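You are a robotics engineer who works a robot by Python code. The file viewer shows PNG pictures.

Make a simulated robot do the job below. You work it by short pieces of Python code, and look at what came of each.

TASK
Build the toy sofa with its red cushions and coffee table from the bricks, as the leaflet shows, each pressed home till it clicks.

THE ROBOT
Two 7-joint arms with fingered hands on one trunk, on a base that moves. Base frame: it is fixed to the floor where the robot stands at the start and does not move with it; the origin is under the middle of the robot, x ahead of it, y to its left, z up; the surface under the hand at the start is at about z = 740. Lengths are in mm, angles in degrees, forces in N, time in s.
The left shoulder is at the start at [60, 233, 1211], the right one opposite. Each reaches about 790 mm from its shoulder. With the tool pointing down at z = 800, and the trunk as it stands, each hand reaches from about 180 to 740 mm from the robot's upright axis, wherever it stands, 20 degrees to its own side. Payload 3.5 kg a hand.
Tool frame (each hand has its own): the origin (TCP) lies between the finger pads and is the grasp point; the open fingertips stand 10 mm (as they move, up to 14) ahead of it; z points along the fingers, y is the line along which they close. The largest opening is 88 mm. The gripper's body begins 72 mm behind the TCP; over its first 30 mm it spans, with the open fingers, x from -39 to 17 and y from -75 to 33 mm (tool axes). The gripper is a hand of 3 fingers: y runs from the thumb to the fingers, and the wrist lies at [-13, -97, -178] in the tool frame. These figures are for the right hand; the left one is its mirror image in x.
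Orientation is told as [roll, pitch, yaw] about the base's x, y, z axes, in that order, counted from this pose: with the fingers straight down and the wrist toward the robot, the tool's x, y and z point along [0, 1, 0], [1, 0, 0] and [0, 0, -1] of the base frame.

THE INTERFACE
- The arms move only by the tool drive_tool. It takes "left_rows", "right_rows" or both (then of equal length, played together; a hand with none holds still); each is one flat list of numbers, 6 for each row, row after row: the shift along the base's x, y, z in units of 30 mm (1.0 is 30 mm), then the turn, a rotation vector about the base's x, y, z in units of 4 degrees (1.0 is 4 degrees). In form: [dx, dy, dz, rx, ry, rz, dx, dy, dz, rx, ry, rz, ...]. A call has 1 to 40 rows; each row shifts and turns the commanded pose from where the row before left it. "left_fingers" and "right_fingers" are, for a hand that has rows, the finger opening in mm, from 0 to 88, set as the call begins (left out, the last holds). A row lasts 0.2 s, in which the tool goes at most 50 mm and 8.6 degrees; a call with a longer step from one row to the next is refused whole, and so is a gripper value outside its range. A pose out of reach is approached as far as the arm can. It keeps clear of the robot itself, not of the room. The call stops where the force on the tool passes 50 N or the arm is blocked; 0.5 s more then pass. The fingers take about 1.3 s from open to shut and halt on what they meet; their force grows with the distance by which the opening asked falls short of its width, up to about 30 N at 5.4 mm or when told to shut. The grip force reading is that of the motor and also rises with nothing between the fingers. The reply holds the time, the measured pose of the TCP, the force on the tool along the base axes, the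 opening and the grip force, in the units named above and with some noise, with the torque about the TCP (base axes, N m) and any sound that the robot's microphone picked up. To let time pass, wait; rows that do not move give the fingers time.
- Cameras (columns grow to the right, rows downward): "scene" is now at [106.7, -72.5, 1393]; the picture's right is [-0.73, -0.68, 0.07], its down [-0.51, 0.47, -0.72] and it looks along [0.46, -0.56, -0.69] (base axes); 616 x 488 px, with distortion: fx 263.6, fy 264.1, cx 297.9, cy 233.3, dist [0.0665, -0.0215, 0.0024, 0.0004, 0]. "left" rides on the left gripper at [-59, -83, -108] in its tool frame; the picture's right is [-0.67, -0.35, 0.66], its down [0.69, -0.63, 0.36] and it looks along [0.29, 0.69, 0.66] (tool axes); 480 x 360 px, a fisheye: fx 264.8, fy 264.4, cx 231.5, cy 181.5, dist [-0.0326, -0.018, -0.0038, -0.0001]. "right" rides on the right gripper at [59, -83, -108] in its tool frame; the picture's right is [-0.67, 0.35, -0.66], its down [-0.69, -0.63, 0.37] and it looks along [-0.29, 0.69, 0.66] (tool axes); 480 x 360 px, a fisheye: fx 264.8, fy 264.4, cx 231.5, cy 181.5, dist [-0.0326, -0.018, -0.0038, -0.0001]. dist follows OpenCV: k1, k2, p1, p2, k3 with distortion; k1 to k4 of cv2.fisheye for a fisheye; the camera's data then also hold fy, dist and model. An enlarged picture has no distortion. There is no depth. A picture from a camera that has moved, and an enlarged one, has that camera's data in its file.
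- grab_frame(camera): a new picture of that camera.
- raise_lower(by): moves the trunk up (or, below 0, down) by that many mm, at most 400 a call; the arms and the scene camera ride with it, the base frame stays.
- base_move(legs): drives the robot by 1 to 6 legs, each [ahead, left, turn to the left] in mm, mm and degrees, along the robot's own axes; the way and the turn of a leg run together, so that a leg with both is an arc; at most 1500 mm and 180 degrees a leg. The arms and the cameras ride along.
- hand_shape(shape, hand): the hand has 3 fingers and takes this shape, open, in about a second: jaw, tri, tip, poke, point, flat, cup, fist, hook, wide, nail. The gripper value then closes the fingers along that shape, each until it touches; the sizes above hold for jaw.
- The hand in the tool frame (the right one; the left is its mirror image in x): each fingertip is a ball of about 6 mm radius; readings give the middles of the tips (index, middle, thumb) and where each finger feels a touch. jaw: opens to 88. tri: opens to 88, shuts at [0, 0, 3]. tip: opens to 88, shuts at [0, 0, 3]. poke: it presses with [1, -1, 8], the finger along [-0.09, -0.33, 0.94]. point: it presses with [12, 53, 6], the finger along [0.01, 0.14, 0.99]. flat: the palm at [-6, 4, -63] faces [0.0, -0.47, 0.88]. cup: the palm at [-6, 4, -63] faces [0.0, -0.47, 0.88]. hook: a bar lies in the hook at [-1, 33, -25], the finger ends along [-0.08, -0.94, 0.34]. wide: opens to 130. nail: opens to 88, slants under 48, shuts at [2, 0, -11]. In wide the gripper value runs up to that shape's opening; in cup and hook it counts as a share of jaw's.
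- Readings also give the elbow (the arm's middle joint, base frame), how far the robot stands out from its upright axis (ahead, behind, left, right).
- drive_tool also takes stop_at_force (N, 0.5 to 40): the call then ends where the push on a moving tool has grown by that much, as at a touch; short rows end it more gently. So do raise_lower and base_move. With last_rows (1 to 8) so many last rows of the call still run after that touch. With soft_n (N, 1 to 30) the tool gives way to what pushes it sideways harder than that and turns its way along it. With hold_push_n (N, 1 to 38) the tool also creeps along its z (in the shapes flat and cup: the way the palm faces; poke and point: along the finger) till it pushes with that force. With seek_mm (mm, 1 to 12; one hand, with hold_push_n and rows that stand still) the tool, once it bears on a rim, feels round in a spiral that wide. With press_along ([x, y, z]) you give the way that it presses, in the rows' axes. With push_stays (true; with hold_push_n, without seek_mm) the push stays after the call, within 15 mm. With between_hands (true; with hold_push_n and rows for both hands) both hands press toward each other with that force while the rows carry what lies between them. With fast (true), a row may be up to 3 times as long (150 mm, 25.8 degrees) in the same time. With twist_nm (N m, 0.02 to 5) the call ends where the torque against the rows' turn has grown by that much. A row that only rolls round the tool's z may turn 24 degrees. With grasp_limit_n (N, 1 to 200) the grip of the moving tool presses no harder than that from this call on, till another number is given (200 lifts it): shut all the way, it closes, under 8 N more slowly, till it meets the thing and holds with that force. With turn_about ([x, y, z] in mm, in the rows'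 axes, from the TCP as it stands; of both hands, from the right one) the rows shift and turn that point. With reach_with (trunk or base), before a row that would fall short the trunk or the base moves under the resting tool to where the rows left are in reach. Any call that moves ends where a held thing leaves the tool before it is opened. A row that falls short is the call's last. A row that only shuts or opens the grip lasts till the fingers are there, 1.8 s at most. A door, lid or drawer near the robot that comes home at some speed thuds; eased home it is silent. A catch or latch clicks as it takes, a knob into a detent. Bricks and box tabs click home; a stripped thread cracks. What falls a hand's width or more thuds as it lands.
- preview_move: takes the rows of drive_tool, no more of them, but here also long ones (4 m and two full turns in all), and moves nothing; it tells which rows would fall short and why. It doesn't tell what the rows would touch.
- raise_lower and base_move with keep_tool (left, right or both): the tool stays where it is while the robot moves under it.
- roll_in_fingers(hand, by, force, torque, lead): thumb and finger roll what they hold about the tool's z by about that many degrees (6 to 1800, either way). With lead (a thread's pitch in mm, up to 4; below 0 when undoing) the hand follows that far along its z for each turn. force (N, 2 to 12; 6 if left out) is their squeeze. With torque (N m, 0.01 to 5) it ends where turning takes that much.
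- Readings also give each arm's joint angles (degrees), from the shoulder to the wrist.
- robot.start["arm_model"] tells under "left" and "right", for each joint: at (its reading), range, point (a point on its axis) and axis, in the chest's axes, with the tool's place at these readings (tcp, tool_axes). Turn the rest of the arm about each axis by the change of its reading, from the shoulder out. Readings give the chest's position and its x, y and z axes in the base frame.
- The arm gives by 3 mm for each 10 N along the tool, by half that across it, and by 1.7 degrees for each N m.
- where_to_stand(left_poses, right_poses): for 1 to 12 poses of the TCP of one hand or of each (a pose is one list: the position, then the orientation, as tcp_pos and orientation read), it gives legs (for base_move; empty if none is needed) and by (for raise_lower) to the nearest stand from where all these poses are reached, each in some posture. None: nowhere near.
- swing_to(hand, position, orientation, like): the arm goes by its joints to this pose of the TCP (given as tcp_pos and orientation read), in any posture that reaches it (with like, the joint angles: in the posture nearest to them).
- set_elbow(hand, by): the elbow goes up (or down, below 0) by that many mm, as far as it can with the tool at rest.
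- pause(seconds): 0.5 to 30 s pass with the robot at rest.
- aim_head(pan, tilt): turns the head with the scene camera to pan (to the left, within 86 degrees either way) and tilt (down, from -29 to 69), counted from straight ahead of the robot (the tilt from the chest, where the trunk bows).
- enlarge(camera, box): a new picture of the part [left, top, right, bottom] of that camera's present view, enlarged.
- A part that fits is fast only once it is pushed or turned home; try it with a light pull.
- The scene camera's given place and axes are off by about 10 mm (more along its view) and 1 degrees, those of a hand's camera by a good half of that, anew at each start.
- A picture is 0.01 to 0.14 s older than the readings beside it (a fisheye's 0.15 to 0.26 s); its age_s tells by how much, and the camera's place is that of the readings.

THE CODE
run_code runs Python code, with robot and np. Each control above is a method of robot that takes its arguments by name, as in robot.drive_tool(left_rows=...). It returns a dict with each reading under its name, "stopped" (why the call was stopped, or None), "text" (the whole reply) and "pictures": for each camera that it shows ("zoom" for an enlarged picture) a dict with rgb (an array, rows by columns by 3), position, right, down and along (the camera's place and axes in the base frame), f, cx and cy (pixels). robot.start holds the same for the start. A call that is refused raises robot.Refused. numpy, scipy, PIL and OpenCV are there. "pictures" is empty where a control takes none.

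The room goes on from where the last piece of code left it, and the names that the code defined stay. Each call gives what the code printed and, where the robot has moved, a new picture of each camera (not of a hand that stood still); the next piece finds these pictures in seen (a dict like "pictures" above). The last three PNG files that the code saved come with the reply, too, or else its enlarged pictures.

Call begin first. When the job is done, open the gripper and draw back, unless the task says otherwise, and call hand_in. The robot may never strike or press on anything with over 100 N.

Request:
begin()

```text
The code runs in /workdir/runs/start0.
t: 0.0
left_tcp_pos: [465.9, -42.8, 1146.7]
left_orientation: [0.0, -0.1, 0.0]
left_force: [0.0, 0.5, -0.4]
left_torque: [-0.02, 0.02, 0.01]
left_grip_width: 87.5
left_gripper_force: 0.0
left_shape: jaw
left_fingertips: [[-4.5, 48.7, 1.4], [9.1, 49.3, 3.4], [0.2, -50.4, 1.2]]
left_joint angles: [105.5, 32.2, -65.9, 100.9, 108.6, -119.8, 128.9]
left_elbow: [352.4, 256.3, 1283.2]
right_tcp_pos: [304.6, -445.8, 1025.3]
right_orientation: [0.1, 0.2, 0.0]
right_force: [0.0, -0.4, -0.4]
right_torque: [0.02, 0.0, 0.0]
right_grip_width: 87.6
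right_gripper_force: 0.1
right_shape: jaw
right_fingertips: [[5.0, 49.5, 1.1], [-9.3, 50.2, 3.3], [-0.2, -49.9, 1.3]]
right_joint angles: [21.2, 146.1, -56.7, 136.7, 13.0, 0.8, 109.0]
right_elbow: [19.1, -428.5, 1421.4]
trunk travel left (down, up): [-267.0, 188.0]
robot x, y, heading: [2.0, -2.1, 0.1]
stands out: [530.0, 230.0, 317.0, 519.0]
chest position: [0.4, -1.7, 1191.2]
chest axes: [[0.9953, 0.0001, -0.0965], [0.0, 1.0, 0.0015], [0.0965, -0.0014, 0.9953]]
head pan, tilt: [-47.0, 40.3]
at 0 s; pictures: scene, right, left
```

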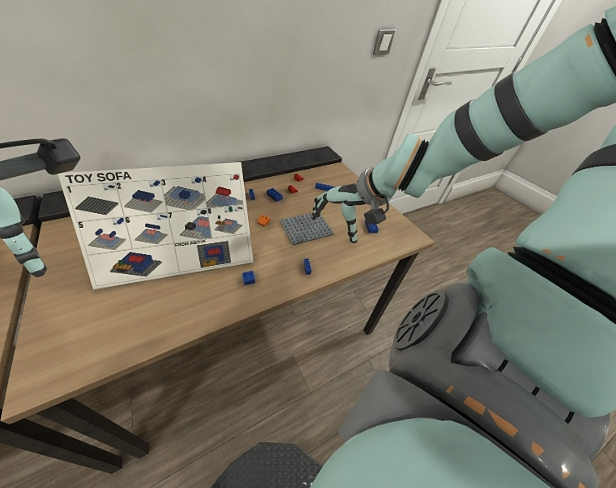

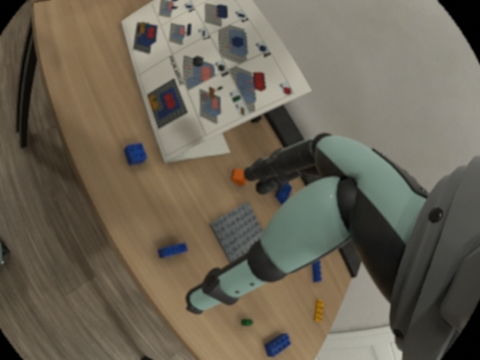

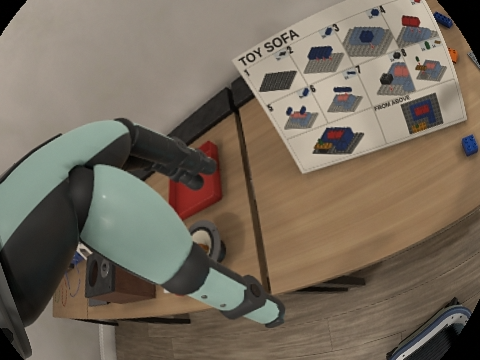

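```python
from PIL import Image
import cv2
def save(p,name,scale=1):
    im=Image.fromarray(np.asarray(p['rgb'] if isinstance(p,dict) else p).astype(np.uint8))
    if scale!=1: im=im.resize((int(im.width*scale),int(im.height*scale)),Image.LANCZOS)
    im.save(name)
r=robot.enlarge(camera='scene',box=[55,155,260,295])
print(r['text'])
p=r['pictures']['zoom']
print({k:v for k,v in p.items() if k!='rgb'},p['rgb'].shape)
print(robot.start.keys())
print(robot.start['arm_model'])
for k,v in robot.start['pictures'].items(): print(k,{a:b for a,b in v.items() if a!='rgb'})
```

```text
3.14 times; it has an f, cx and cy of its own
{'position': array([ 106.7,  -72.5, 1393. ]), 'right': array([-0.7275, -0.6825,  0.0695]), 'down': array([-0.5129,  0.4738, -0.7158]), 'along': array([ 0.4556, -0.5564, -0.6948]), 'f': 826.8, 'cx': 734.0, 'cy': 269.8, 'age_s': 0.052} (488, 616, 3)
dict_keys(['stopped', 'text', 't', 'left_tcp_pos', 'left_orientation', 'left_force', 'left_torque', 'left_grip_width', 'left_gripper_force', 'left_shape', 'left_fingertips', 'left_joint angles', 'left_elbow', 'right_tcp_pos', 'right_orientation', 'right_force', 'right_torque', 'right_grip_width', 'right_gripper_force', 'right_shape', 'right_fingertips', 'right_joint angles', 'right_elbow', 'trunk travel left (down, up)', 'robot x, y, heading', 'stands out', 'chest position', 'chest axes', 'head pan, tilt', 'pictures', 'arm_model'])
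{'left': {'at': [105.45, 32.21, -65.87, 100.86, 108.58, -119.77, 128.94], 'range': [[-66.0, 170.0], [-23.0, 147.0], [-147.0, 147.0], [2.0, 144.0], [-164.0, 164.0], [-164.0, 164.0], [-172.0, 172.0]], 'point': [[37.5, 174.7, 0.8], [56.6, 234.7, 24.8], [140.7, 250.2, 54.1], [340.2, 258.3, 127.6], [361.8, 167.1, 148.1], [350.4, -25.7, 170.2], [387.6, -25.8, 129.7]], 'axis': [[0.0005, -0.9558, -0.2941], [-0.2684, -0.2835, 0.9207], [-0.9303, -0.1719, -0.3241], [0.3472, -0.127, -0.9292], [0.0589, 0.9918, -0.1135], [-0.8346, 0.5436, -0.0892], [-0.6771, 0.0013, 0.7359]], 'slides': [False, False, False, False, False, False, False], 'tcp': [464.2, -38.7, 2.7], 'tool_axes': [[-0.0006, 1.0, -0.0023], [0.9952, 0.0008, 0.0979], [0.0979, -0.0022, -0.9952]]}, 'right': {'at': [21.25, 146.13, -56.69, 136.71, 13.02, 0.83, 109.03], 'range': [[-66.0, 170.0], [-23.0, 147.0], [-147.0, 147.0], [2.0, 144.0], [-164.0, 164.0], [-164.0, 164.0], [-172.0, 172.0]], 'point': [[37.4, -171.3, 1.3], [44.6, -238.3, 2.7], [23.9, -289.6, 74.0], [-2.9, -427.5, 233.9], [70.5, -453.0, 177.6], [202.6, -455.5, 35.0], [239.8, -455.6, -5.5]], 'axis': [[-0.0007, -0.9549, 0.2969], [-0.9313, -0.1075, -0.348], [-0.2295, -0.5687, 0.7899], [0.6231, 0.5376, 0.5681], [0.6797, -0.0128, -0.7334], [0.9411, 0.2827, 0.1853], [0.6767, -0.001, -0.7362]], 'slides': [False, False, False, False, False, False, False], 'tcp': [316.4, -443.1, -132.6], 'tool_axes': [[0.0, 1.0, -0.0014], [0.9952, 0.0002, 0.0974], [0.0974, -0.0014, -0.9952]]}}
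scene {'position': array([ 106.7,  -72.5, 1393. ]), 'right': array([-0.7275, -0.6825,  0.0695]), 'down': array([-0.5129,  0.4738, -0.7158]), 'along': array([ 0.4556, -0.5564, -0.6948]), 'f': 263.6, 'cx': 297.9, 'cy': 233.3, 'fy': 264.1, 'dist': array([ 0.0665, -0.0215,  0.0024,  0.0004,  0.    ]), 'model': 'radial', 'age_s': 0.052}
right {'position': array([ 222.2, -386.9, 1132.8]), 'right': array([ 0.3481, -0.671 ,  0.6546]), 'down': array([-0.6289, -0.685 , -0.3678]), 'along': array([ 0.6952, -0.2836, -0.6605]), 'f': 264.8, 'cx': 231.5, 'cy': 181.5, 'fy': 264.4, 'dist': array([-0.0326, -0.018 , -0.0038, -0.0001]), 'model': 'fisheye', 'age_s': 0.212}
left {'position': array([ 383.7, -101.7, 1255.6]), 'right': array([-0.3475, -0.6698, -0.6563]), 'down': array([-0.6305,  0.6849, -0.3651]), 'along': array([ 0.694 ,  0.287 , -0.6602]), 'f': 264.8, 'cx': 231.5, 'cy': 181.5, 'fy': 264.4, 'dist': array([-0.0326, -0.018 , -0.0038, -0.0001]), 'model': 'fisheye', 'age_s': 0.173}
at 0 s; pictures: 002_zoom.png
```

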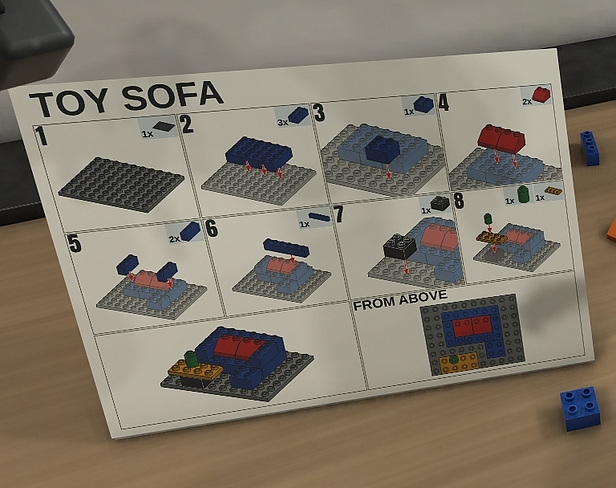

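```python
def zoom(cam,box,name=None,scale=1):
    r=robot.enlarge(camera=cam,box=[float(b) for b in box]); p=r['pictures']['zoom']
    if name: save(p,name,scale)
    return p
zoom('scene',[60,175,165,225],'a.png',2)
zoom('scene',[150,170,250,225],'b.png',2)
zoom('scene',[70,210,175,290],'c.png',2)
```

```text
at 0 s; pictures: a.png, b.png, c.png
```

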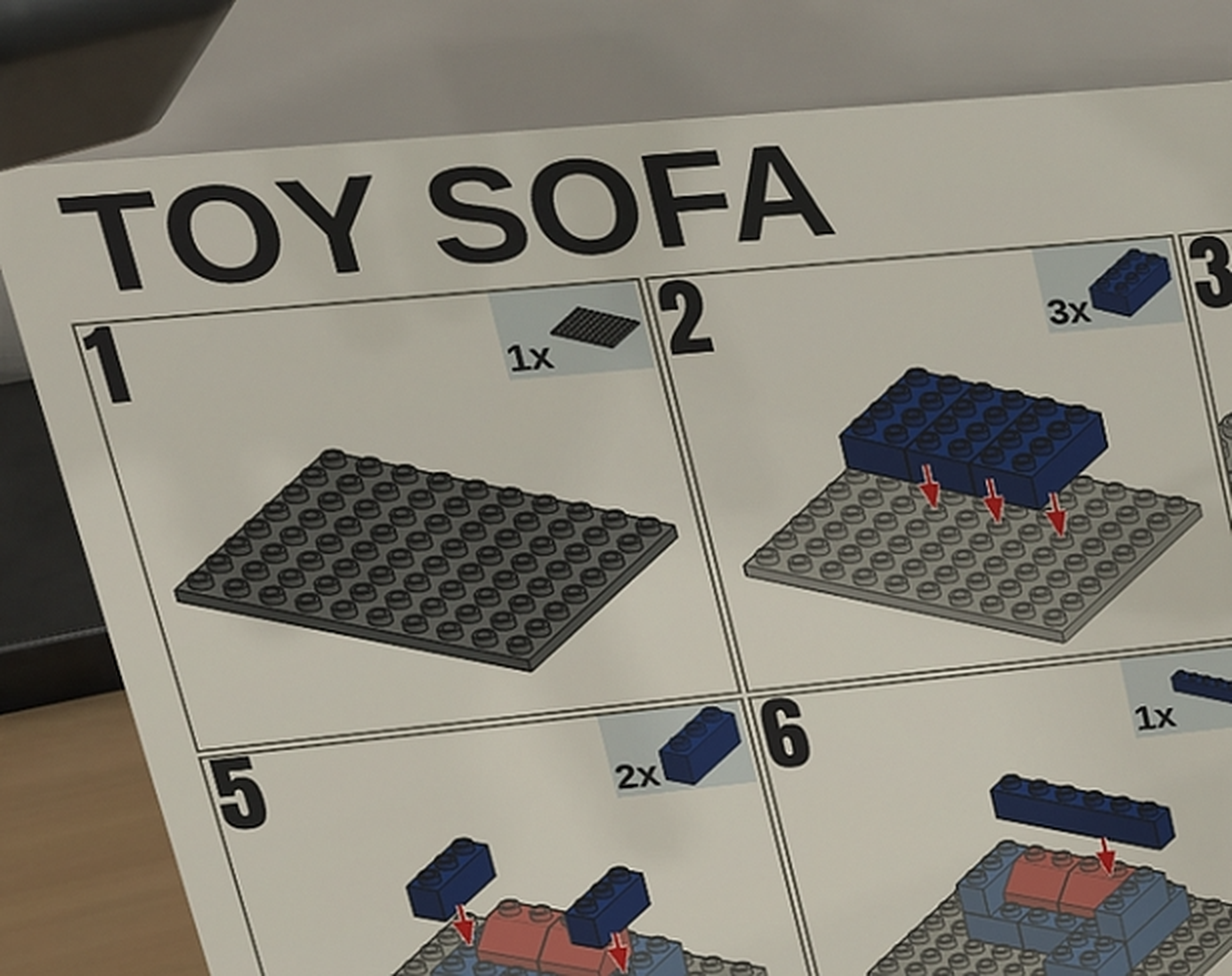

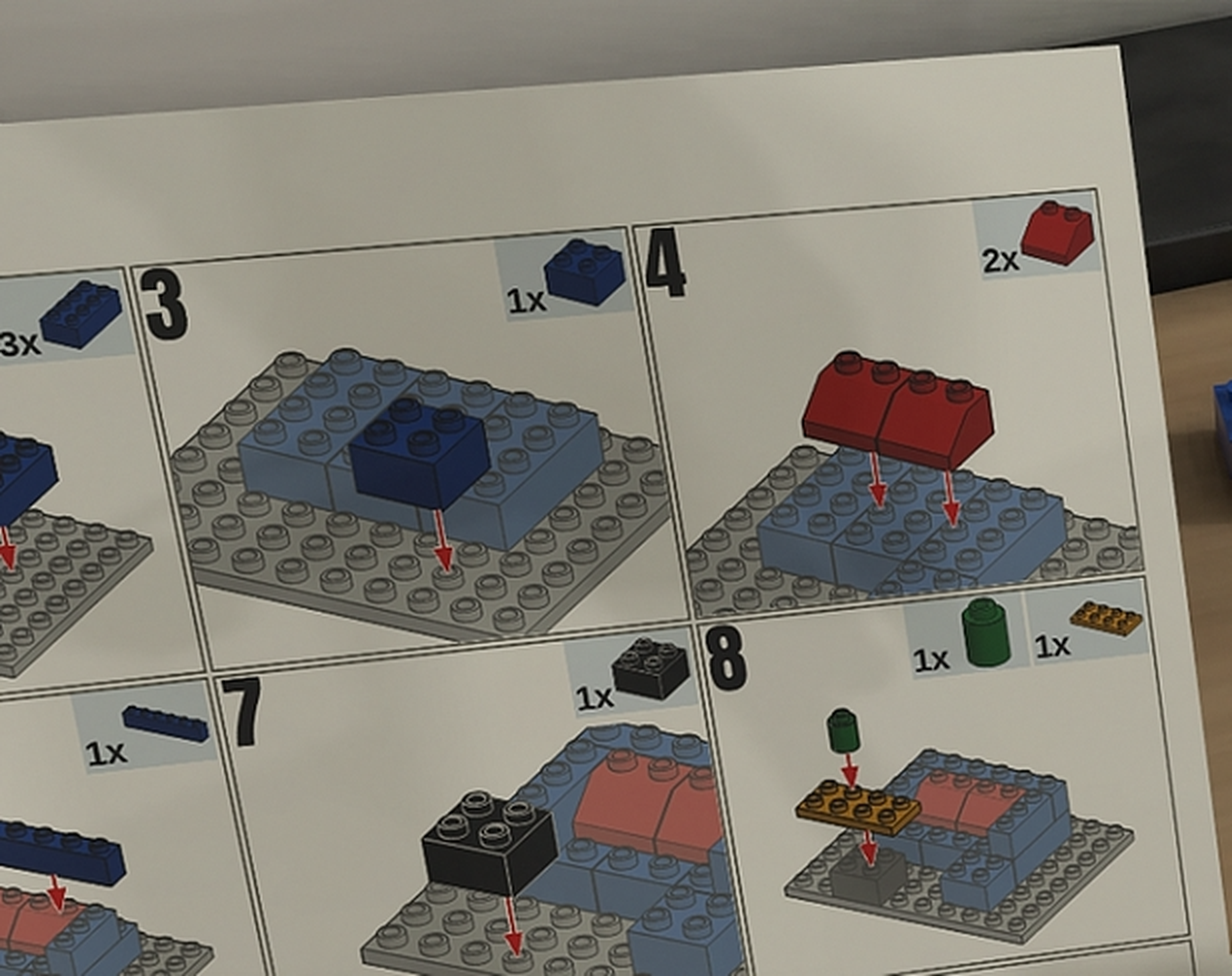

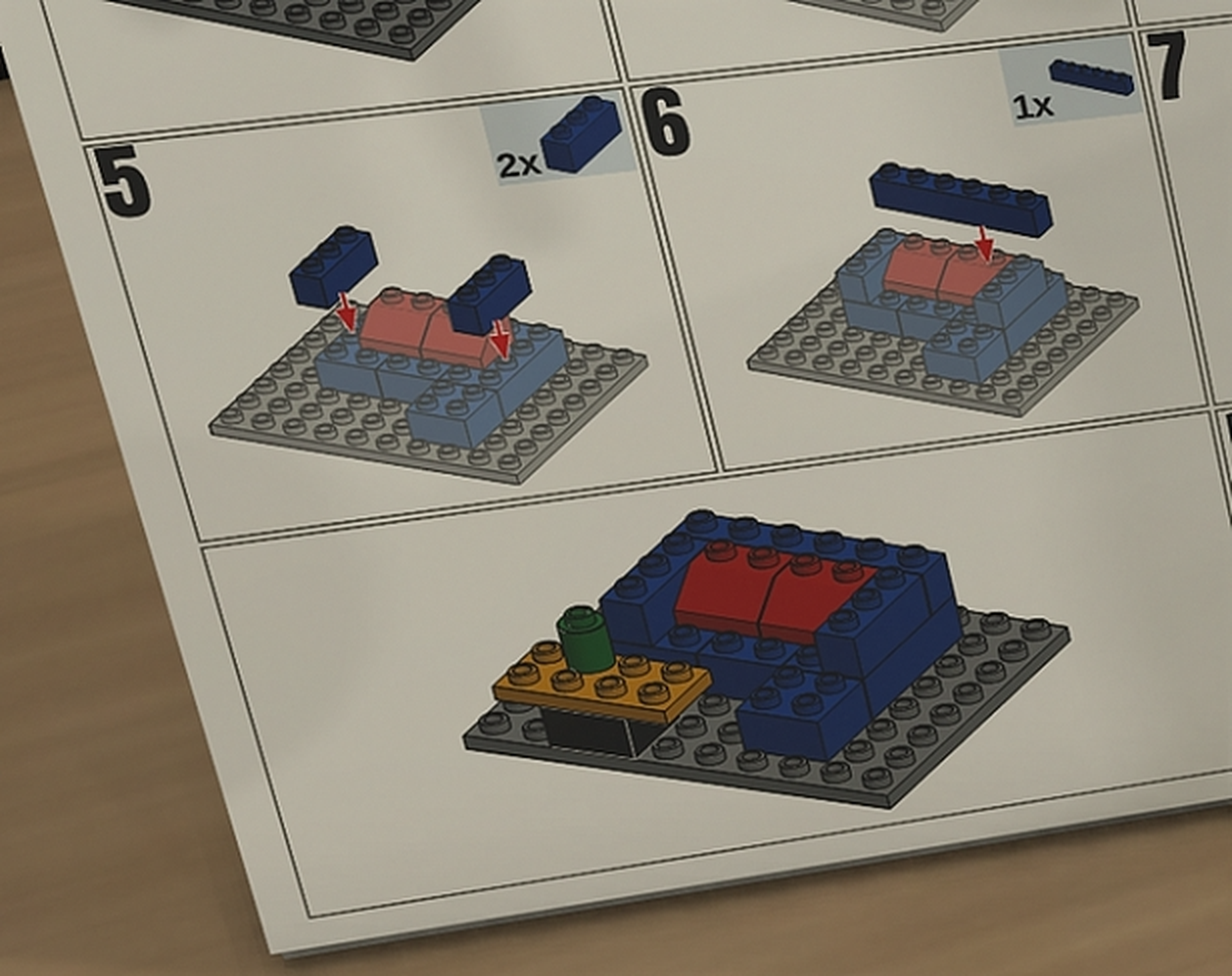

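```python
zoom('scene',[165,205,260,280],'a.png',2)
zoom('scene',[235,160,340,245],'b.png',2)
zoom('scene',[235,160,435,300],'c.png',2)
```

```text
at 0 s; pictures: a.png, b.png, c.png
```

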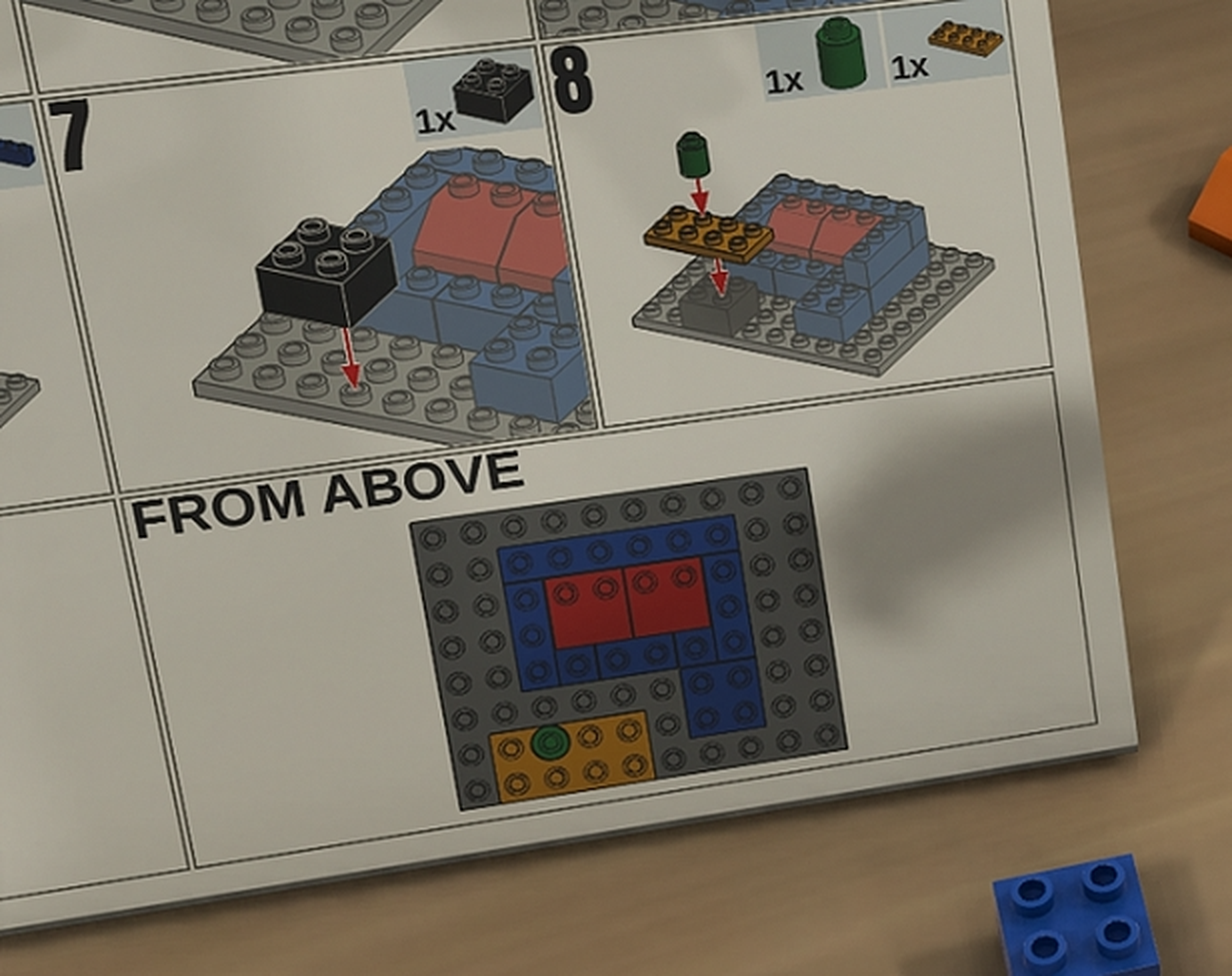

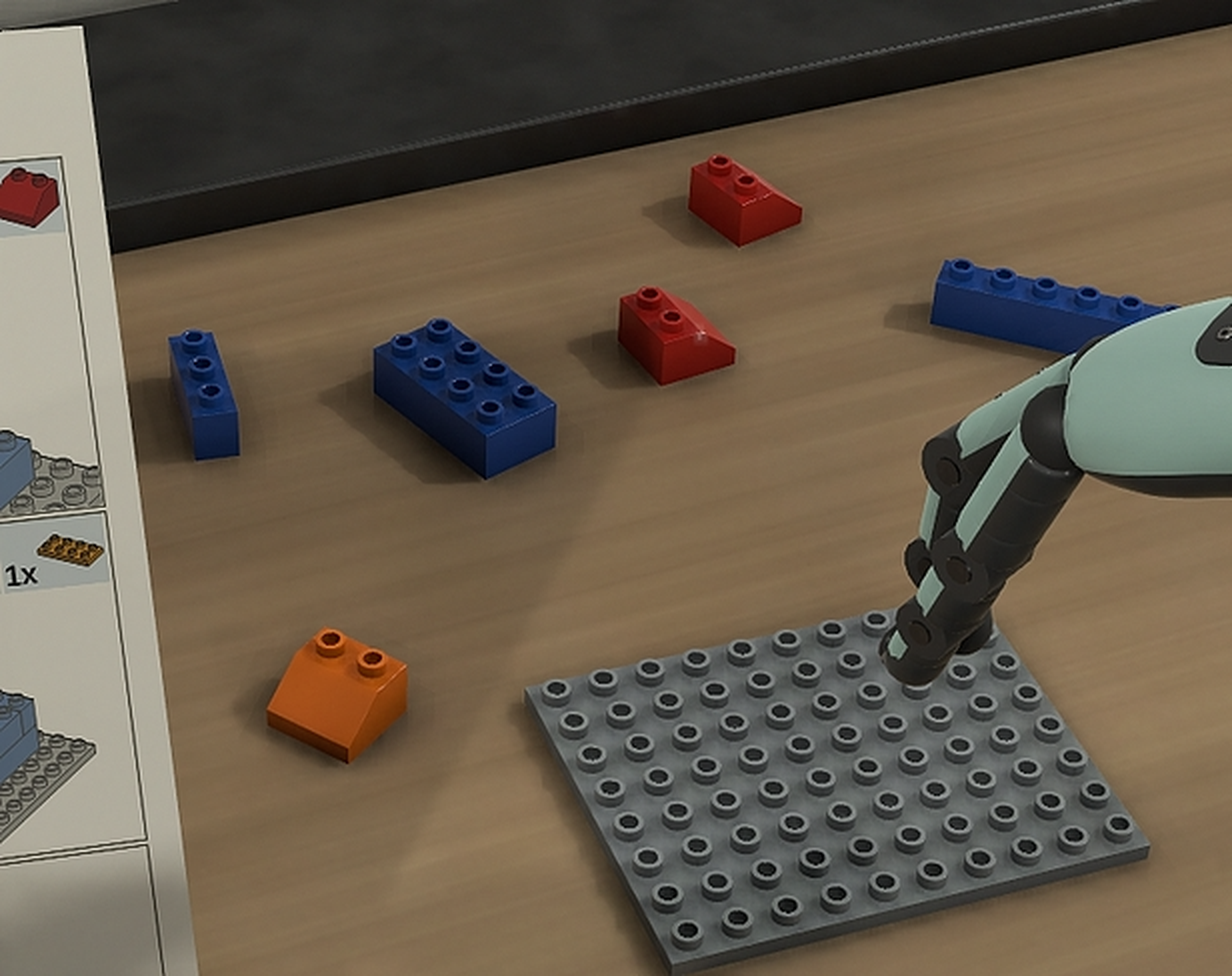

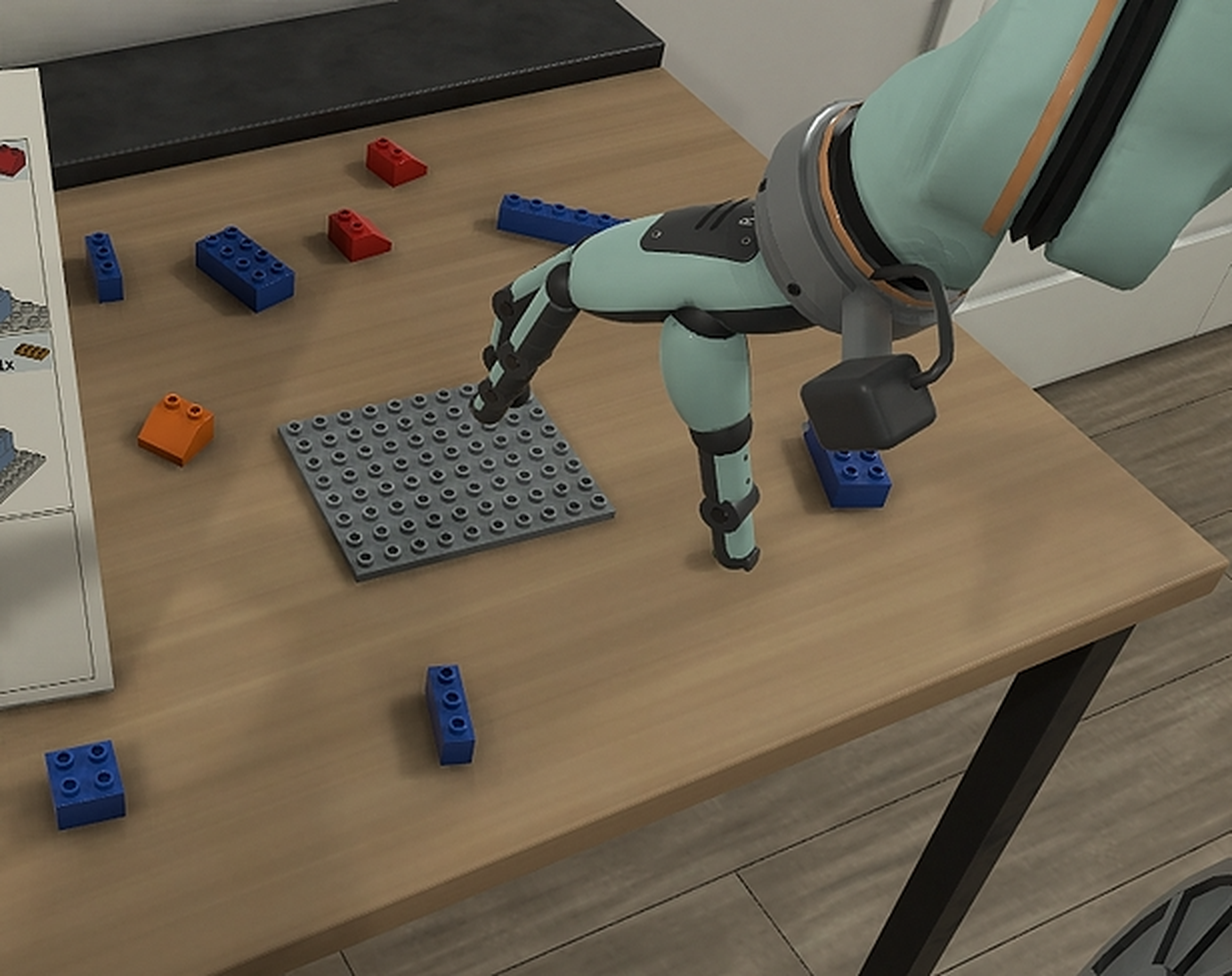

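```python
from scipy.spatial.transform import Rotation as Rot
from PIL import ImageDraw
def Rc(p):
    M=np.array([p['right'],p['down'],p['along']],float)
    u,s,vt=np.linalg.svd(M); return u@vt
def proj(p,P):
    P=np.asarray(P,float); sh=P.shape[:-1]
    X=(P.reshape(-1,3)-p['position'])@Rc(p).T
    f=p['f']; fy=p.get('fy',f); m=p.get('model')
    if m=='fisheye':
        r=np.hypot(X[:,0],X[:,1]); th=np.arctan2(r,X[:,2]); k=p['dist']
        td=th*(1+k[0]*th**2+k[1]*th**4+k[2]*th**6+k[3]*th**8)
        x=X[:,0]/np.maximum(r,1e-9)*td; y=X[:,1]/np.maximum(r,1e-9)*td
    else:
        x=X[:,0]/X[:,2]; y=X[:,1]/X[:,2]
        if m=='radial':
            k1,k2,p1,p2,k3=p['dist']; r2=x*x+y*y; d=1+k1*r2+k2*r2*r2+k3*r2**3
            x,y=x*d+2*p1*x*y+p2*(r2+2*x*x), y*d+p1*(r2+2*y*y)+2*p2*x*y
    return np.stack([f*x+p['cx'],fy*y+p['cy']],-1).reshape(sh+(2,))
def ray(p,uv):
    uv=np.asarray(uv,float).reshape(-1,2); f=p['f']; fy=p.get('fy',f); m=p.get('model')
    K=np.array([[f,0,p['cx']],[0,fy,p['cy']],[0,0,1]])
    if m=='fisheye': xy=cv2.fisheye.undistortPoints(uv[:,None],K,np.array(p['dist']))[:,0]
    elif m=='radial': xy=cv2.undistortPoints(uv[:,None],K,np.array(p['dist']))[:,0]
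    else: xy=(uv-[p['cx'],p['cy']])/[f,fy]
    d=np.c_[xy,np.ones(len(xy))]@Rc(p)
    return d/np.linalg.norm(d,axis=1,keepdims=True)
def onz(p,uv,z):
    d=ray(p,uv); t=(z-p['position'][2])/d[:,2]
    return p['position']+d*t[:,None]
def ortho(p,x0,x1,y0,y1,z,s=1.0,grid=50):
    # up = +x, left = +y
    xs=x1-(np.arange(int((x1-x0)*s))+.5)/s; ys=y1-(np.arange(int((y1-y0)*s))+.5)/s
    X,Y=np.meshgrid(xs,ys,indexing='ij')
    uv=proj(p,np.stack([X,Y,np.full_like(X,z)],-1)).astype(np.float32)
    im=cv2.remap(np.asarray(p['rgb']).astype(np.uint8),uv[...,0],uv[...,1],cv2.INTER_CUBIC)
    if grid:
        for x in range(int(np.ceil(x0/grid)*grid),int(x1),grid):
            v=int((x1-x)*s); cv2.line(im,(0,v),(12,v),(255,255,0),1); cv2.putText(im,str(x),(14,v+4),0,0.4,(255,255,0),1)
            for y in range(int(np.ceil(y0/grid)*grid),int(y1),grid):
                cv2.drawMarker(im,(int((y1-y)*s),v),(255,255,0),cv2.MARKER_CROSS,5)
        for y in range(int(np.ceil(y0/grid)*grid),int(y1),grid):
            u=int((y1-y)*s); cv2.putText(im,str(y),(u-15,12),0,0.4,(255,255,0),1)
    return im
P0=robot.start['pictures']
save(ortho(P0['scene'],-100,900,-1200,200,740,0.9,100),'a.png')
save(ortho(P0['right'],100,900,-1200,-200,740,1.1,100),'b.png')
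```

```text
at 0 s; pictures: a.png, b.png
```

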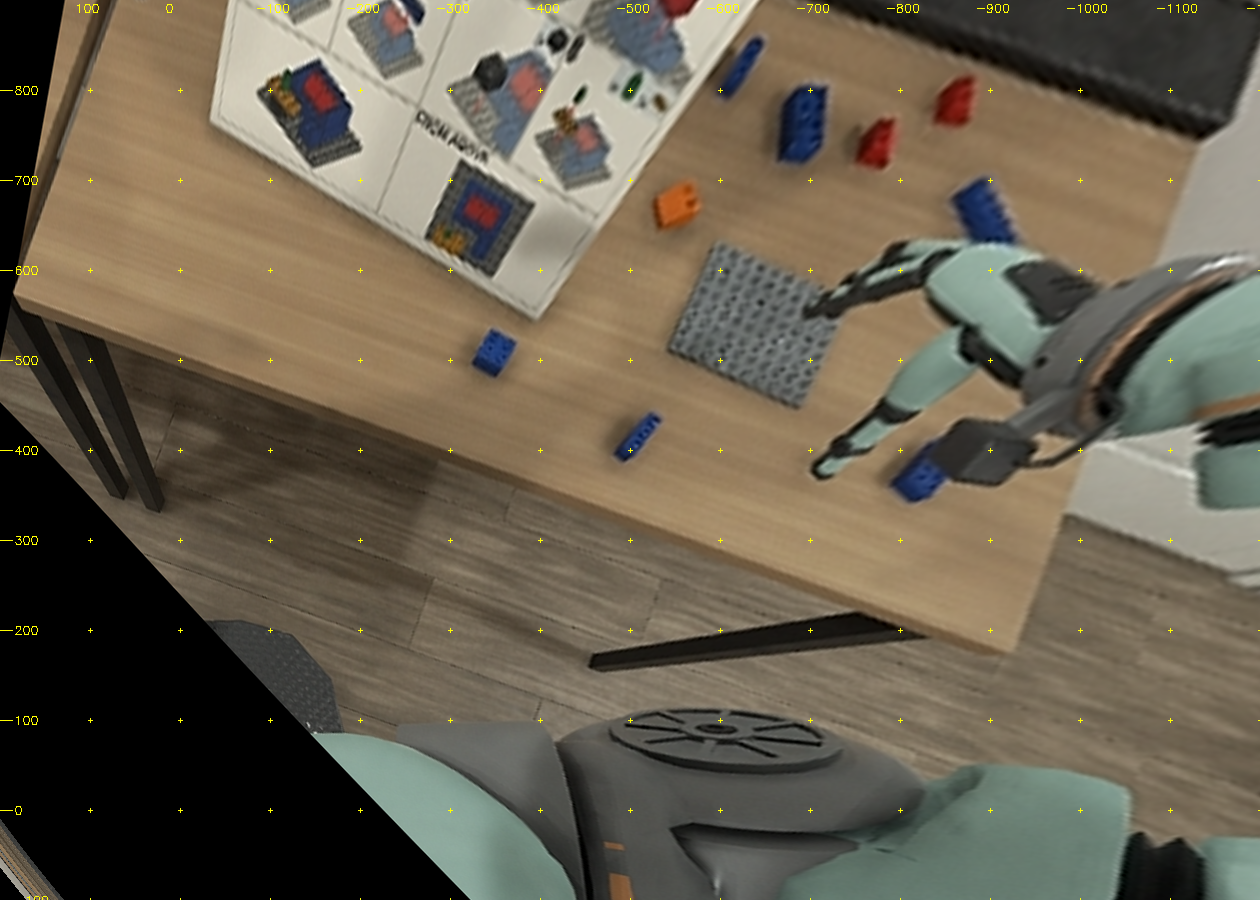

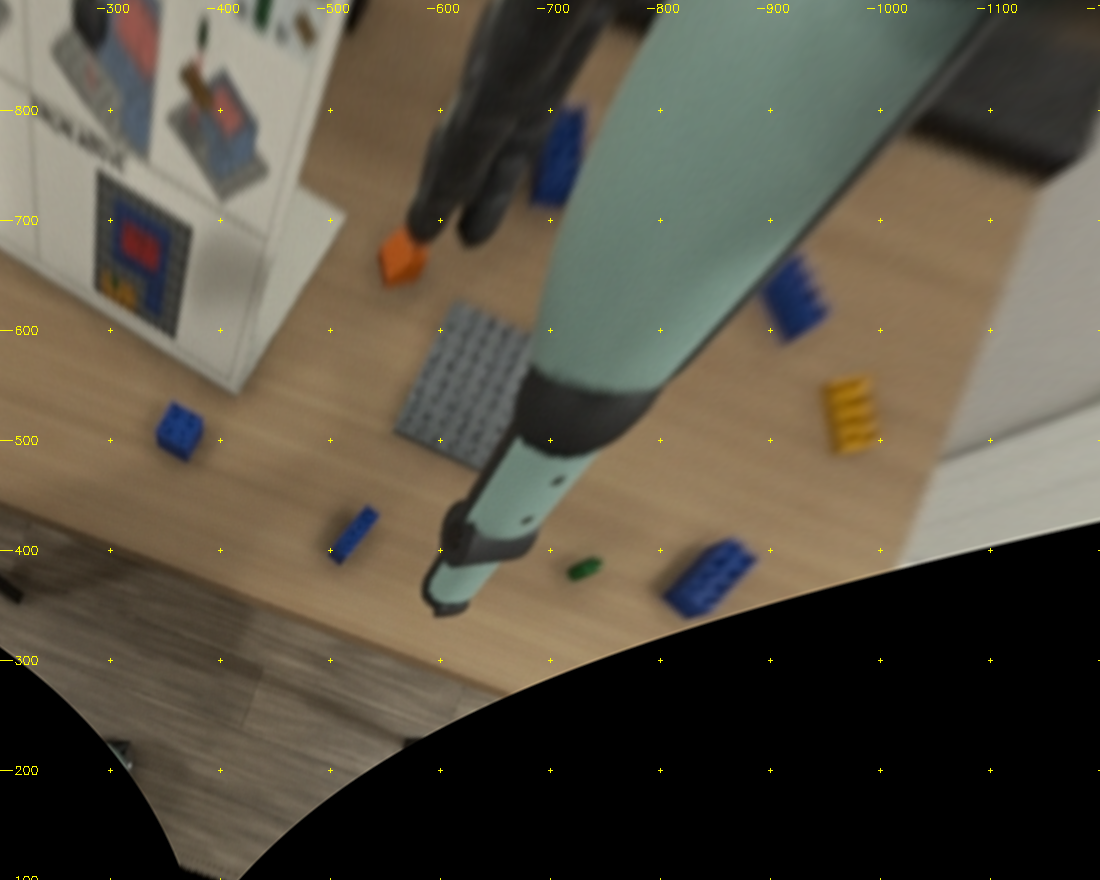

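```python
ims=[]
for pan,tilt in [(-85,60),(-45,65),(0,55),(-80,25)]:
    r=robot.aim_head(pan=pan,tilt=tilt)
    p=robot.grab_frame(camera='scene')['pictures']['scene']
    ims.append(p)
save(np.vstack([np.hstack([ims[0]['rgb'],ims[1]['rgb']]),np.hstack([ims[2]['rgb'],ims[3]['rgb']])]),'a.png')
print(r['text'])
```

```text
t: 6.4
left_tcp_pos: [465.8, -43.0, 1146.6]
left_orientation: [0.1, 0.0, 0.0]
left_force: [0.1, 1.3, -0.3]
left_torque: [-0.01, 0.03, -0.02]
left_grip_width: 87.5
left_gripper_force: 0.1
left_shape: jaw
left_fingertips: [[-4.5, 48.7, 1.4], [9.1, 49.3, 3.4], [0.2, -50.4, 1.2]]
left_joint angles: [105.5, 32.1, -65.9, 100.8, 108.7, -119.8, 128.9]
left_elbow: [352.4, 256.3, 1283.2]
right_tcp_pos: [304.4, -445.3, 1025.5]
right_orientation: [0.1, 0.2, 0.0]
right_force: [-0.1, -0.7, 0.2]
right_torque: [-0.02, 0.0, -0.01]
right_grip_width: 87.6
right_gripper_force: 0.1
right_shape: jaw
right_fingertips: [[5.0, 49.5, 1.1], [-9.3, 50.2, 3.3], [-0.2, -49.9, 1.3]]
right_joint angles: [21.2, 146.2, -56.6, 136.7, 13.1, 0.9, 109.1]
right_elbow: [20.7, -429.9, 1421.2]
trunk travel left (down, up): [-267.0, 188.0]
robot x, y, heading: [2.0, -2.1, 0.1]
stands out: [530.0, 230.0, 317.0, 518.0]
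chest position: [0.4, -1.8, 1191.2]
chest axes: [[0.9953, 0.0001, -0.0965], [0.0, 1.0, 0.0015], [0.0965, -0.0015, 0.9953]]
head pan, tilt: [-80.0, 25.0]
at 6 s; pictures: scene, a.png
```

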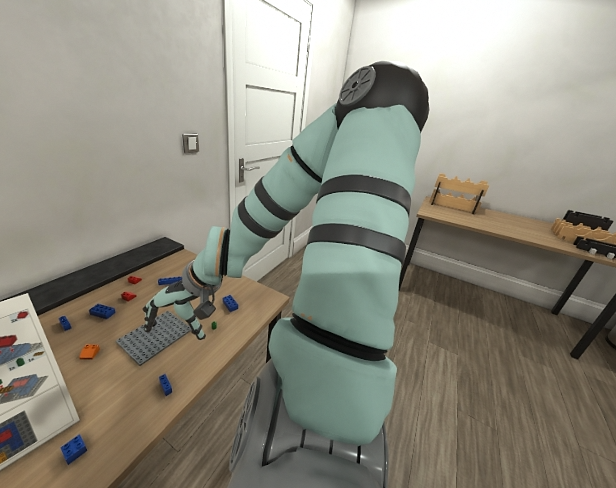

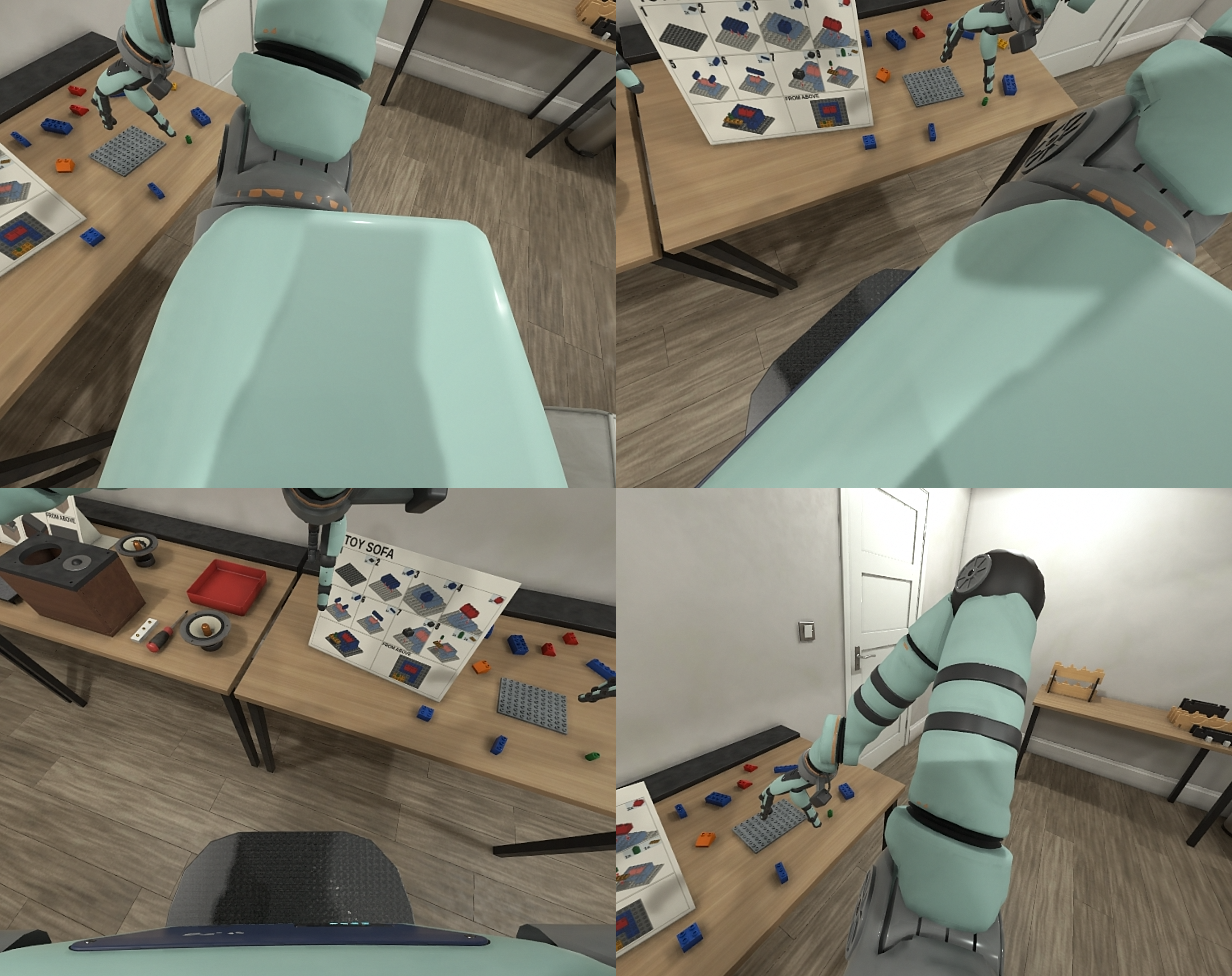

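```python
def brief(r,h=('right',)):
    s='t=%s stopped=%s'%(r.get('t'),r.get('stopped'))
    for k in h: s+=' | %s pos %s ori %s F %s T %s w %s gf %s'%(k,r[k+'_tcp_pos'],r[k+'_orientation'],r[k+'_force'],r[k+'_torque'],r[k+'_grip_width'],r[k+'_gripper_force'])
    print(s)
r=robot.aim_head(pan=0,tilt=45)
r=robot.base_move(legs=[[0,0,-19.5],[0,-400,0]])
print(r['text'])
```

```text
t: 12.5
left_tcp_pos: [294.1, -572.7, 1147.3]
left_orientation: [0.1, 0.0, -18.9]
left_force: [-0.3, -0.5, -1.0]
left_torque: [0.02, 0.0, -0.02]
left_grip_width: 87.5
left_gripper_force: 0.0
left_shape: jaw
left_fingertips: [[-4.5, 48.7, 1.4], [9.1, 49.3, 3.4], [0.2, -50.4, 1.2]]
left_joint angles: [105.5, 32.2, -65.9, 100.8, 108.7, -119.8, 128.9]
left_elbow: [282.9, -255.6, 1286.1]
right_tcp_pos: [9.8, -903.5, 1025.2]
right_orientation: [0.2, 0.2, -18.9]
right_force: [-0.7, 0.5, 0.0]
right_torque: [0.01, 0.0, 0.02]
right_grip_width: 87.7
right_gripper_force: 0.0
right_shape: jaw
right_fingertips: [[5.0, 49.5, 1.1], [-9.3, 50.2, 3.3], [-0.2, -49.9, 1.3]]
right_joint angles: [21.2, 146.2, -56.6, 136.7, 13.0, 1.0, 109.0]
right_elbow: [-252.7, -793.0, 1425.9]
trunk travel left (down, up): [-267.0, 188.0]
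robot x, y, heading: [-133.2, -382.3, -18.9]
stands out: [529.0, 265.0, 317.0, 519.0]
chest position: [-133.4, -382.5, 1191.2]
chest axes: [[0.941, -0.3243, -0.0965], [0.326, 0.9454, 0.002], [0.0906, -0.0334, 0.9953]]
head pan, tilt: [0.0, 45.0]
at 12 s; pictures: scene, right, left
```

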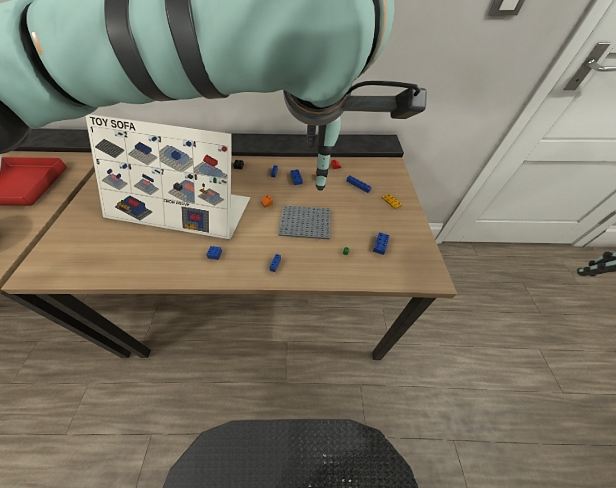

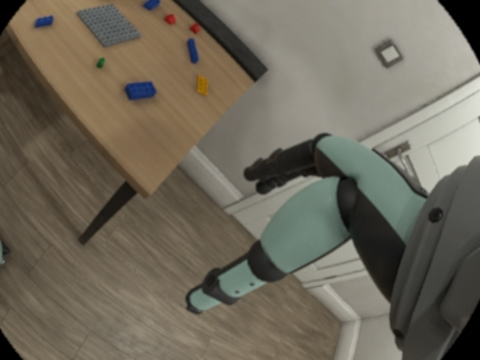

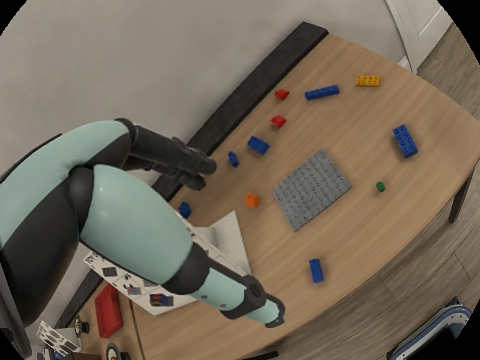

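```python
R0=np.array([[0,1,0],[1,0,0],[0,0,-1.]]).T
def o2R(o): return Rot.from_euler('xyz',o,degrees=True).as_matrix()@R0
def R2o(R): return Rot.from_matrix(R@R0.T).as_euler('xyz',degrees=True)
S={'r':r}
def upd(r):
    if 'right_tcp_pos' in r: S['r']=r
    return r
def pose(h): return np.array(S['r'][h+'_tcp_pos'],float),o2R(S['r'][h+'_orientation'])
def mkrows(d,rv,step=30,astep=6,n=None):
    d=np.asarray(d,float); rv=np.asarray(rv,float)
    if n is None: n=int(max(1,np.ceil(np.linalg.norm(d)/step),np.ceil(np.linalg.norm(rv)/astep)))
    return [list(np.r_[d/30/n,rv/4/n])]*n
def flat(rows): return [float(x) for r in rows for x in r]
def drive(h,rows,fingers=None,**kw):
    a={h+'_rows':flat(rows)}
    if fingers is not None: a[h+'_fingers']=float(fingers)
    return upd(robot.drive_tool(**a,**kw))
Z6=[[0]*6]
def rows_to(h,p=None,o=None,step=30,astep=6):
    p0,Rr=pose(h)
    d=np.zeros(3) if p is None else np.asarray(p,float)-p0
    rv=np.zeros(3) if o is None else Rot.from_matrix((o if np.ndim(o)==2 else o2R(o))@Rr.T).as_rotvec(degrees=True)
    return mkrows(d,rv,step,astep)
def goto(h,p=None,o=None,step=30,astep=6,fingers=None,**kw):
    rows=rows_to(h,p,o,step,astep)
    while rows:
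        r=drive(h,rows[:40],fingers,**kw); rows=rows[40:]
        if r['stopped']: print('STOPPED',r['stopped']); break
    return r
def prev(h,p=None,o=None):
    return robot.preview_move(**{h+'_rows':flat(rows_to(h,p,o,40,8))})['text']
HD=-19.5
U=np.array([np.cos(np.radians(HD)),np.sin(np.radians(HD)),0]); L=np.array([-U[1],U[0],0]); ZZ=np.array([0,0,1.])
def rob(a,l,z):
    x,y,h=S['r']['robot x, y, heading']; h=np.radians(h)
    return np.array([x+a*np.cos(h)-l*np.sin(h),y+a*np.sin(h)+l*np.cos(h),z])
print(prev('left',rob(330,380,1147),[0,0,HD]))
```

```text
every row is in reach
left fingertips at the last pose, as now bent (base frame): [[346.0, -150.0, 1146.0], [351.0, -137.0, 1145.0], [254.0, -112.0, 1147.0]]
at 12 s; pictures: scene
```

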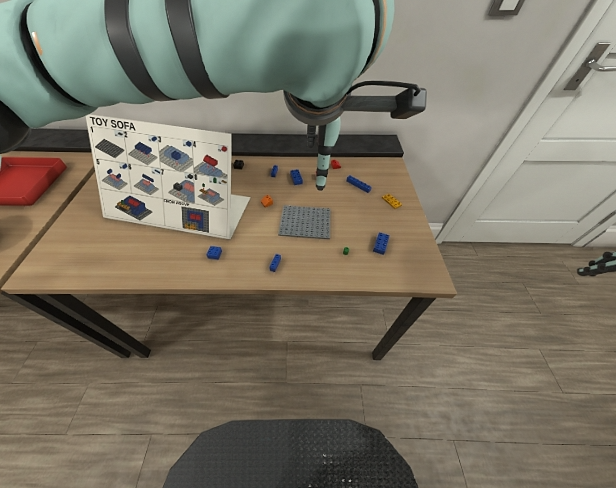

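```python
r=goto('left',rob(330,380,1147),[0,0,HD],step=40); brief(r,['left'])
r=upd(robot.base_move(legs=[[180,-40,0]])); print(r['text'])
p=zoom('scene',[150,120,450,330],'a.png',2)
```

```text
t=15.9 stopped=None | left pos [301.8, -129.5, 1148.4] ori [0.1, -0.1, -19.6] F [0.8, 0.5, 0.0] T [-0.01, -0.02, 0.0] w 87.5 gf 0.0
t: 17.9
left_tcp_pos: [464.3, -227.4, 1148.0]
left_orientation: [0.0, 0.1, -19.6]
left_force: [0.4, 0.3, -0.6]
left_torque: [0.0, 0.03, 0.03]
left_grip_width: 87.5
left_gripper_force: 0.0
left_shape: jaw
left_fingertips: [[-4.5, 48.7, 1.4], [9.1, 49.3, 3.4], [0.2, -50.4, 1.2]]
left_joint angles: [72.3, 135.9, -55.6, 137.4, 121.8, -59.4, 45.5]
left_elbow: [141.2, -6.1, 1337.0]
right_tcp_pos: [171.8, -999.0, 1024.3]
right_orientation: [0.1, 0.3, -18.9]
right_force: [-0.7, 0.2, 1.0]
right_torque: [-0.01, -0.01, 0.01]
right_grip_width: 87.7
right_gripper_force: 0.1
right_shape: jaw
right_fingertips: [[5.0, 49.5, 1.1], [-9.3, 50.2, 3.3], [-0.2, -49.9, 1.3]]
right_joint angles: [21.2, 146.5, -56.5, 136.4, 12.2, 1.6, 109.8]
right_elbow: [-93.8, -890.1, 1425.8]
trunk travel left (down, up): [-264.0, 190.0]
robot x, y, heading: [22.9, -476.4, -19.3]
stands out: [396.0, 253.0, 559.0, 516.0]
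chest position: [27.3, -480.2, 1189.4]
chest axes: [[0.9407, -0.3242, -0.0995], [0.3259, 0.9454, 0.0003], [0.094, -0.0327, 0.995]]
head pan, tilt: [0.0, 45.0]
at 18 s; pictures: scene, right, left, a.png
```

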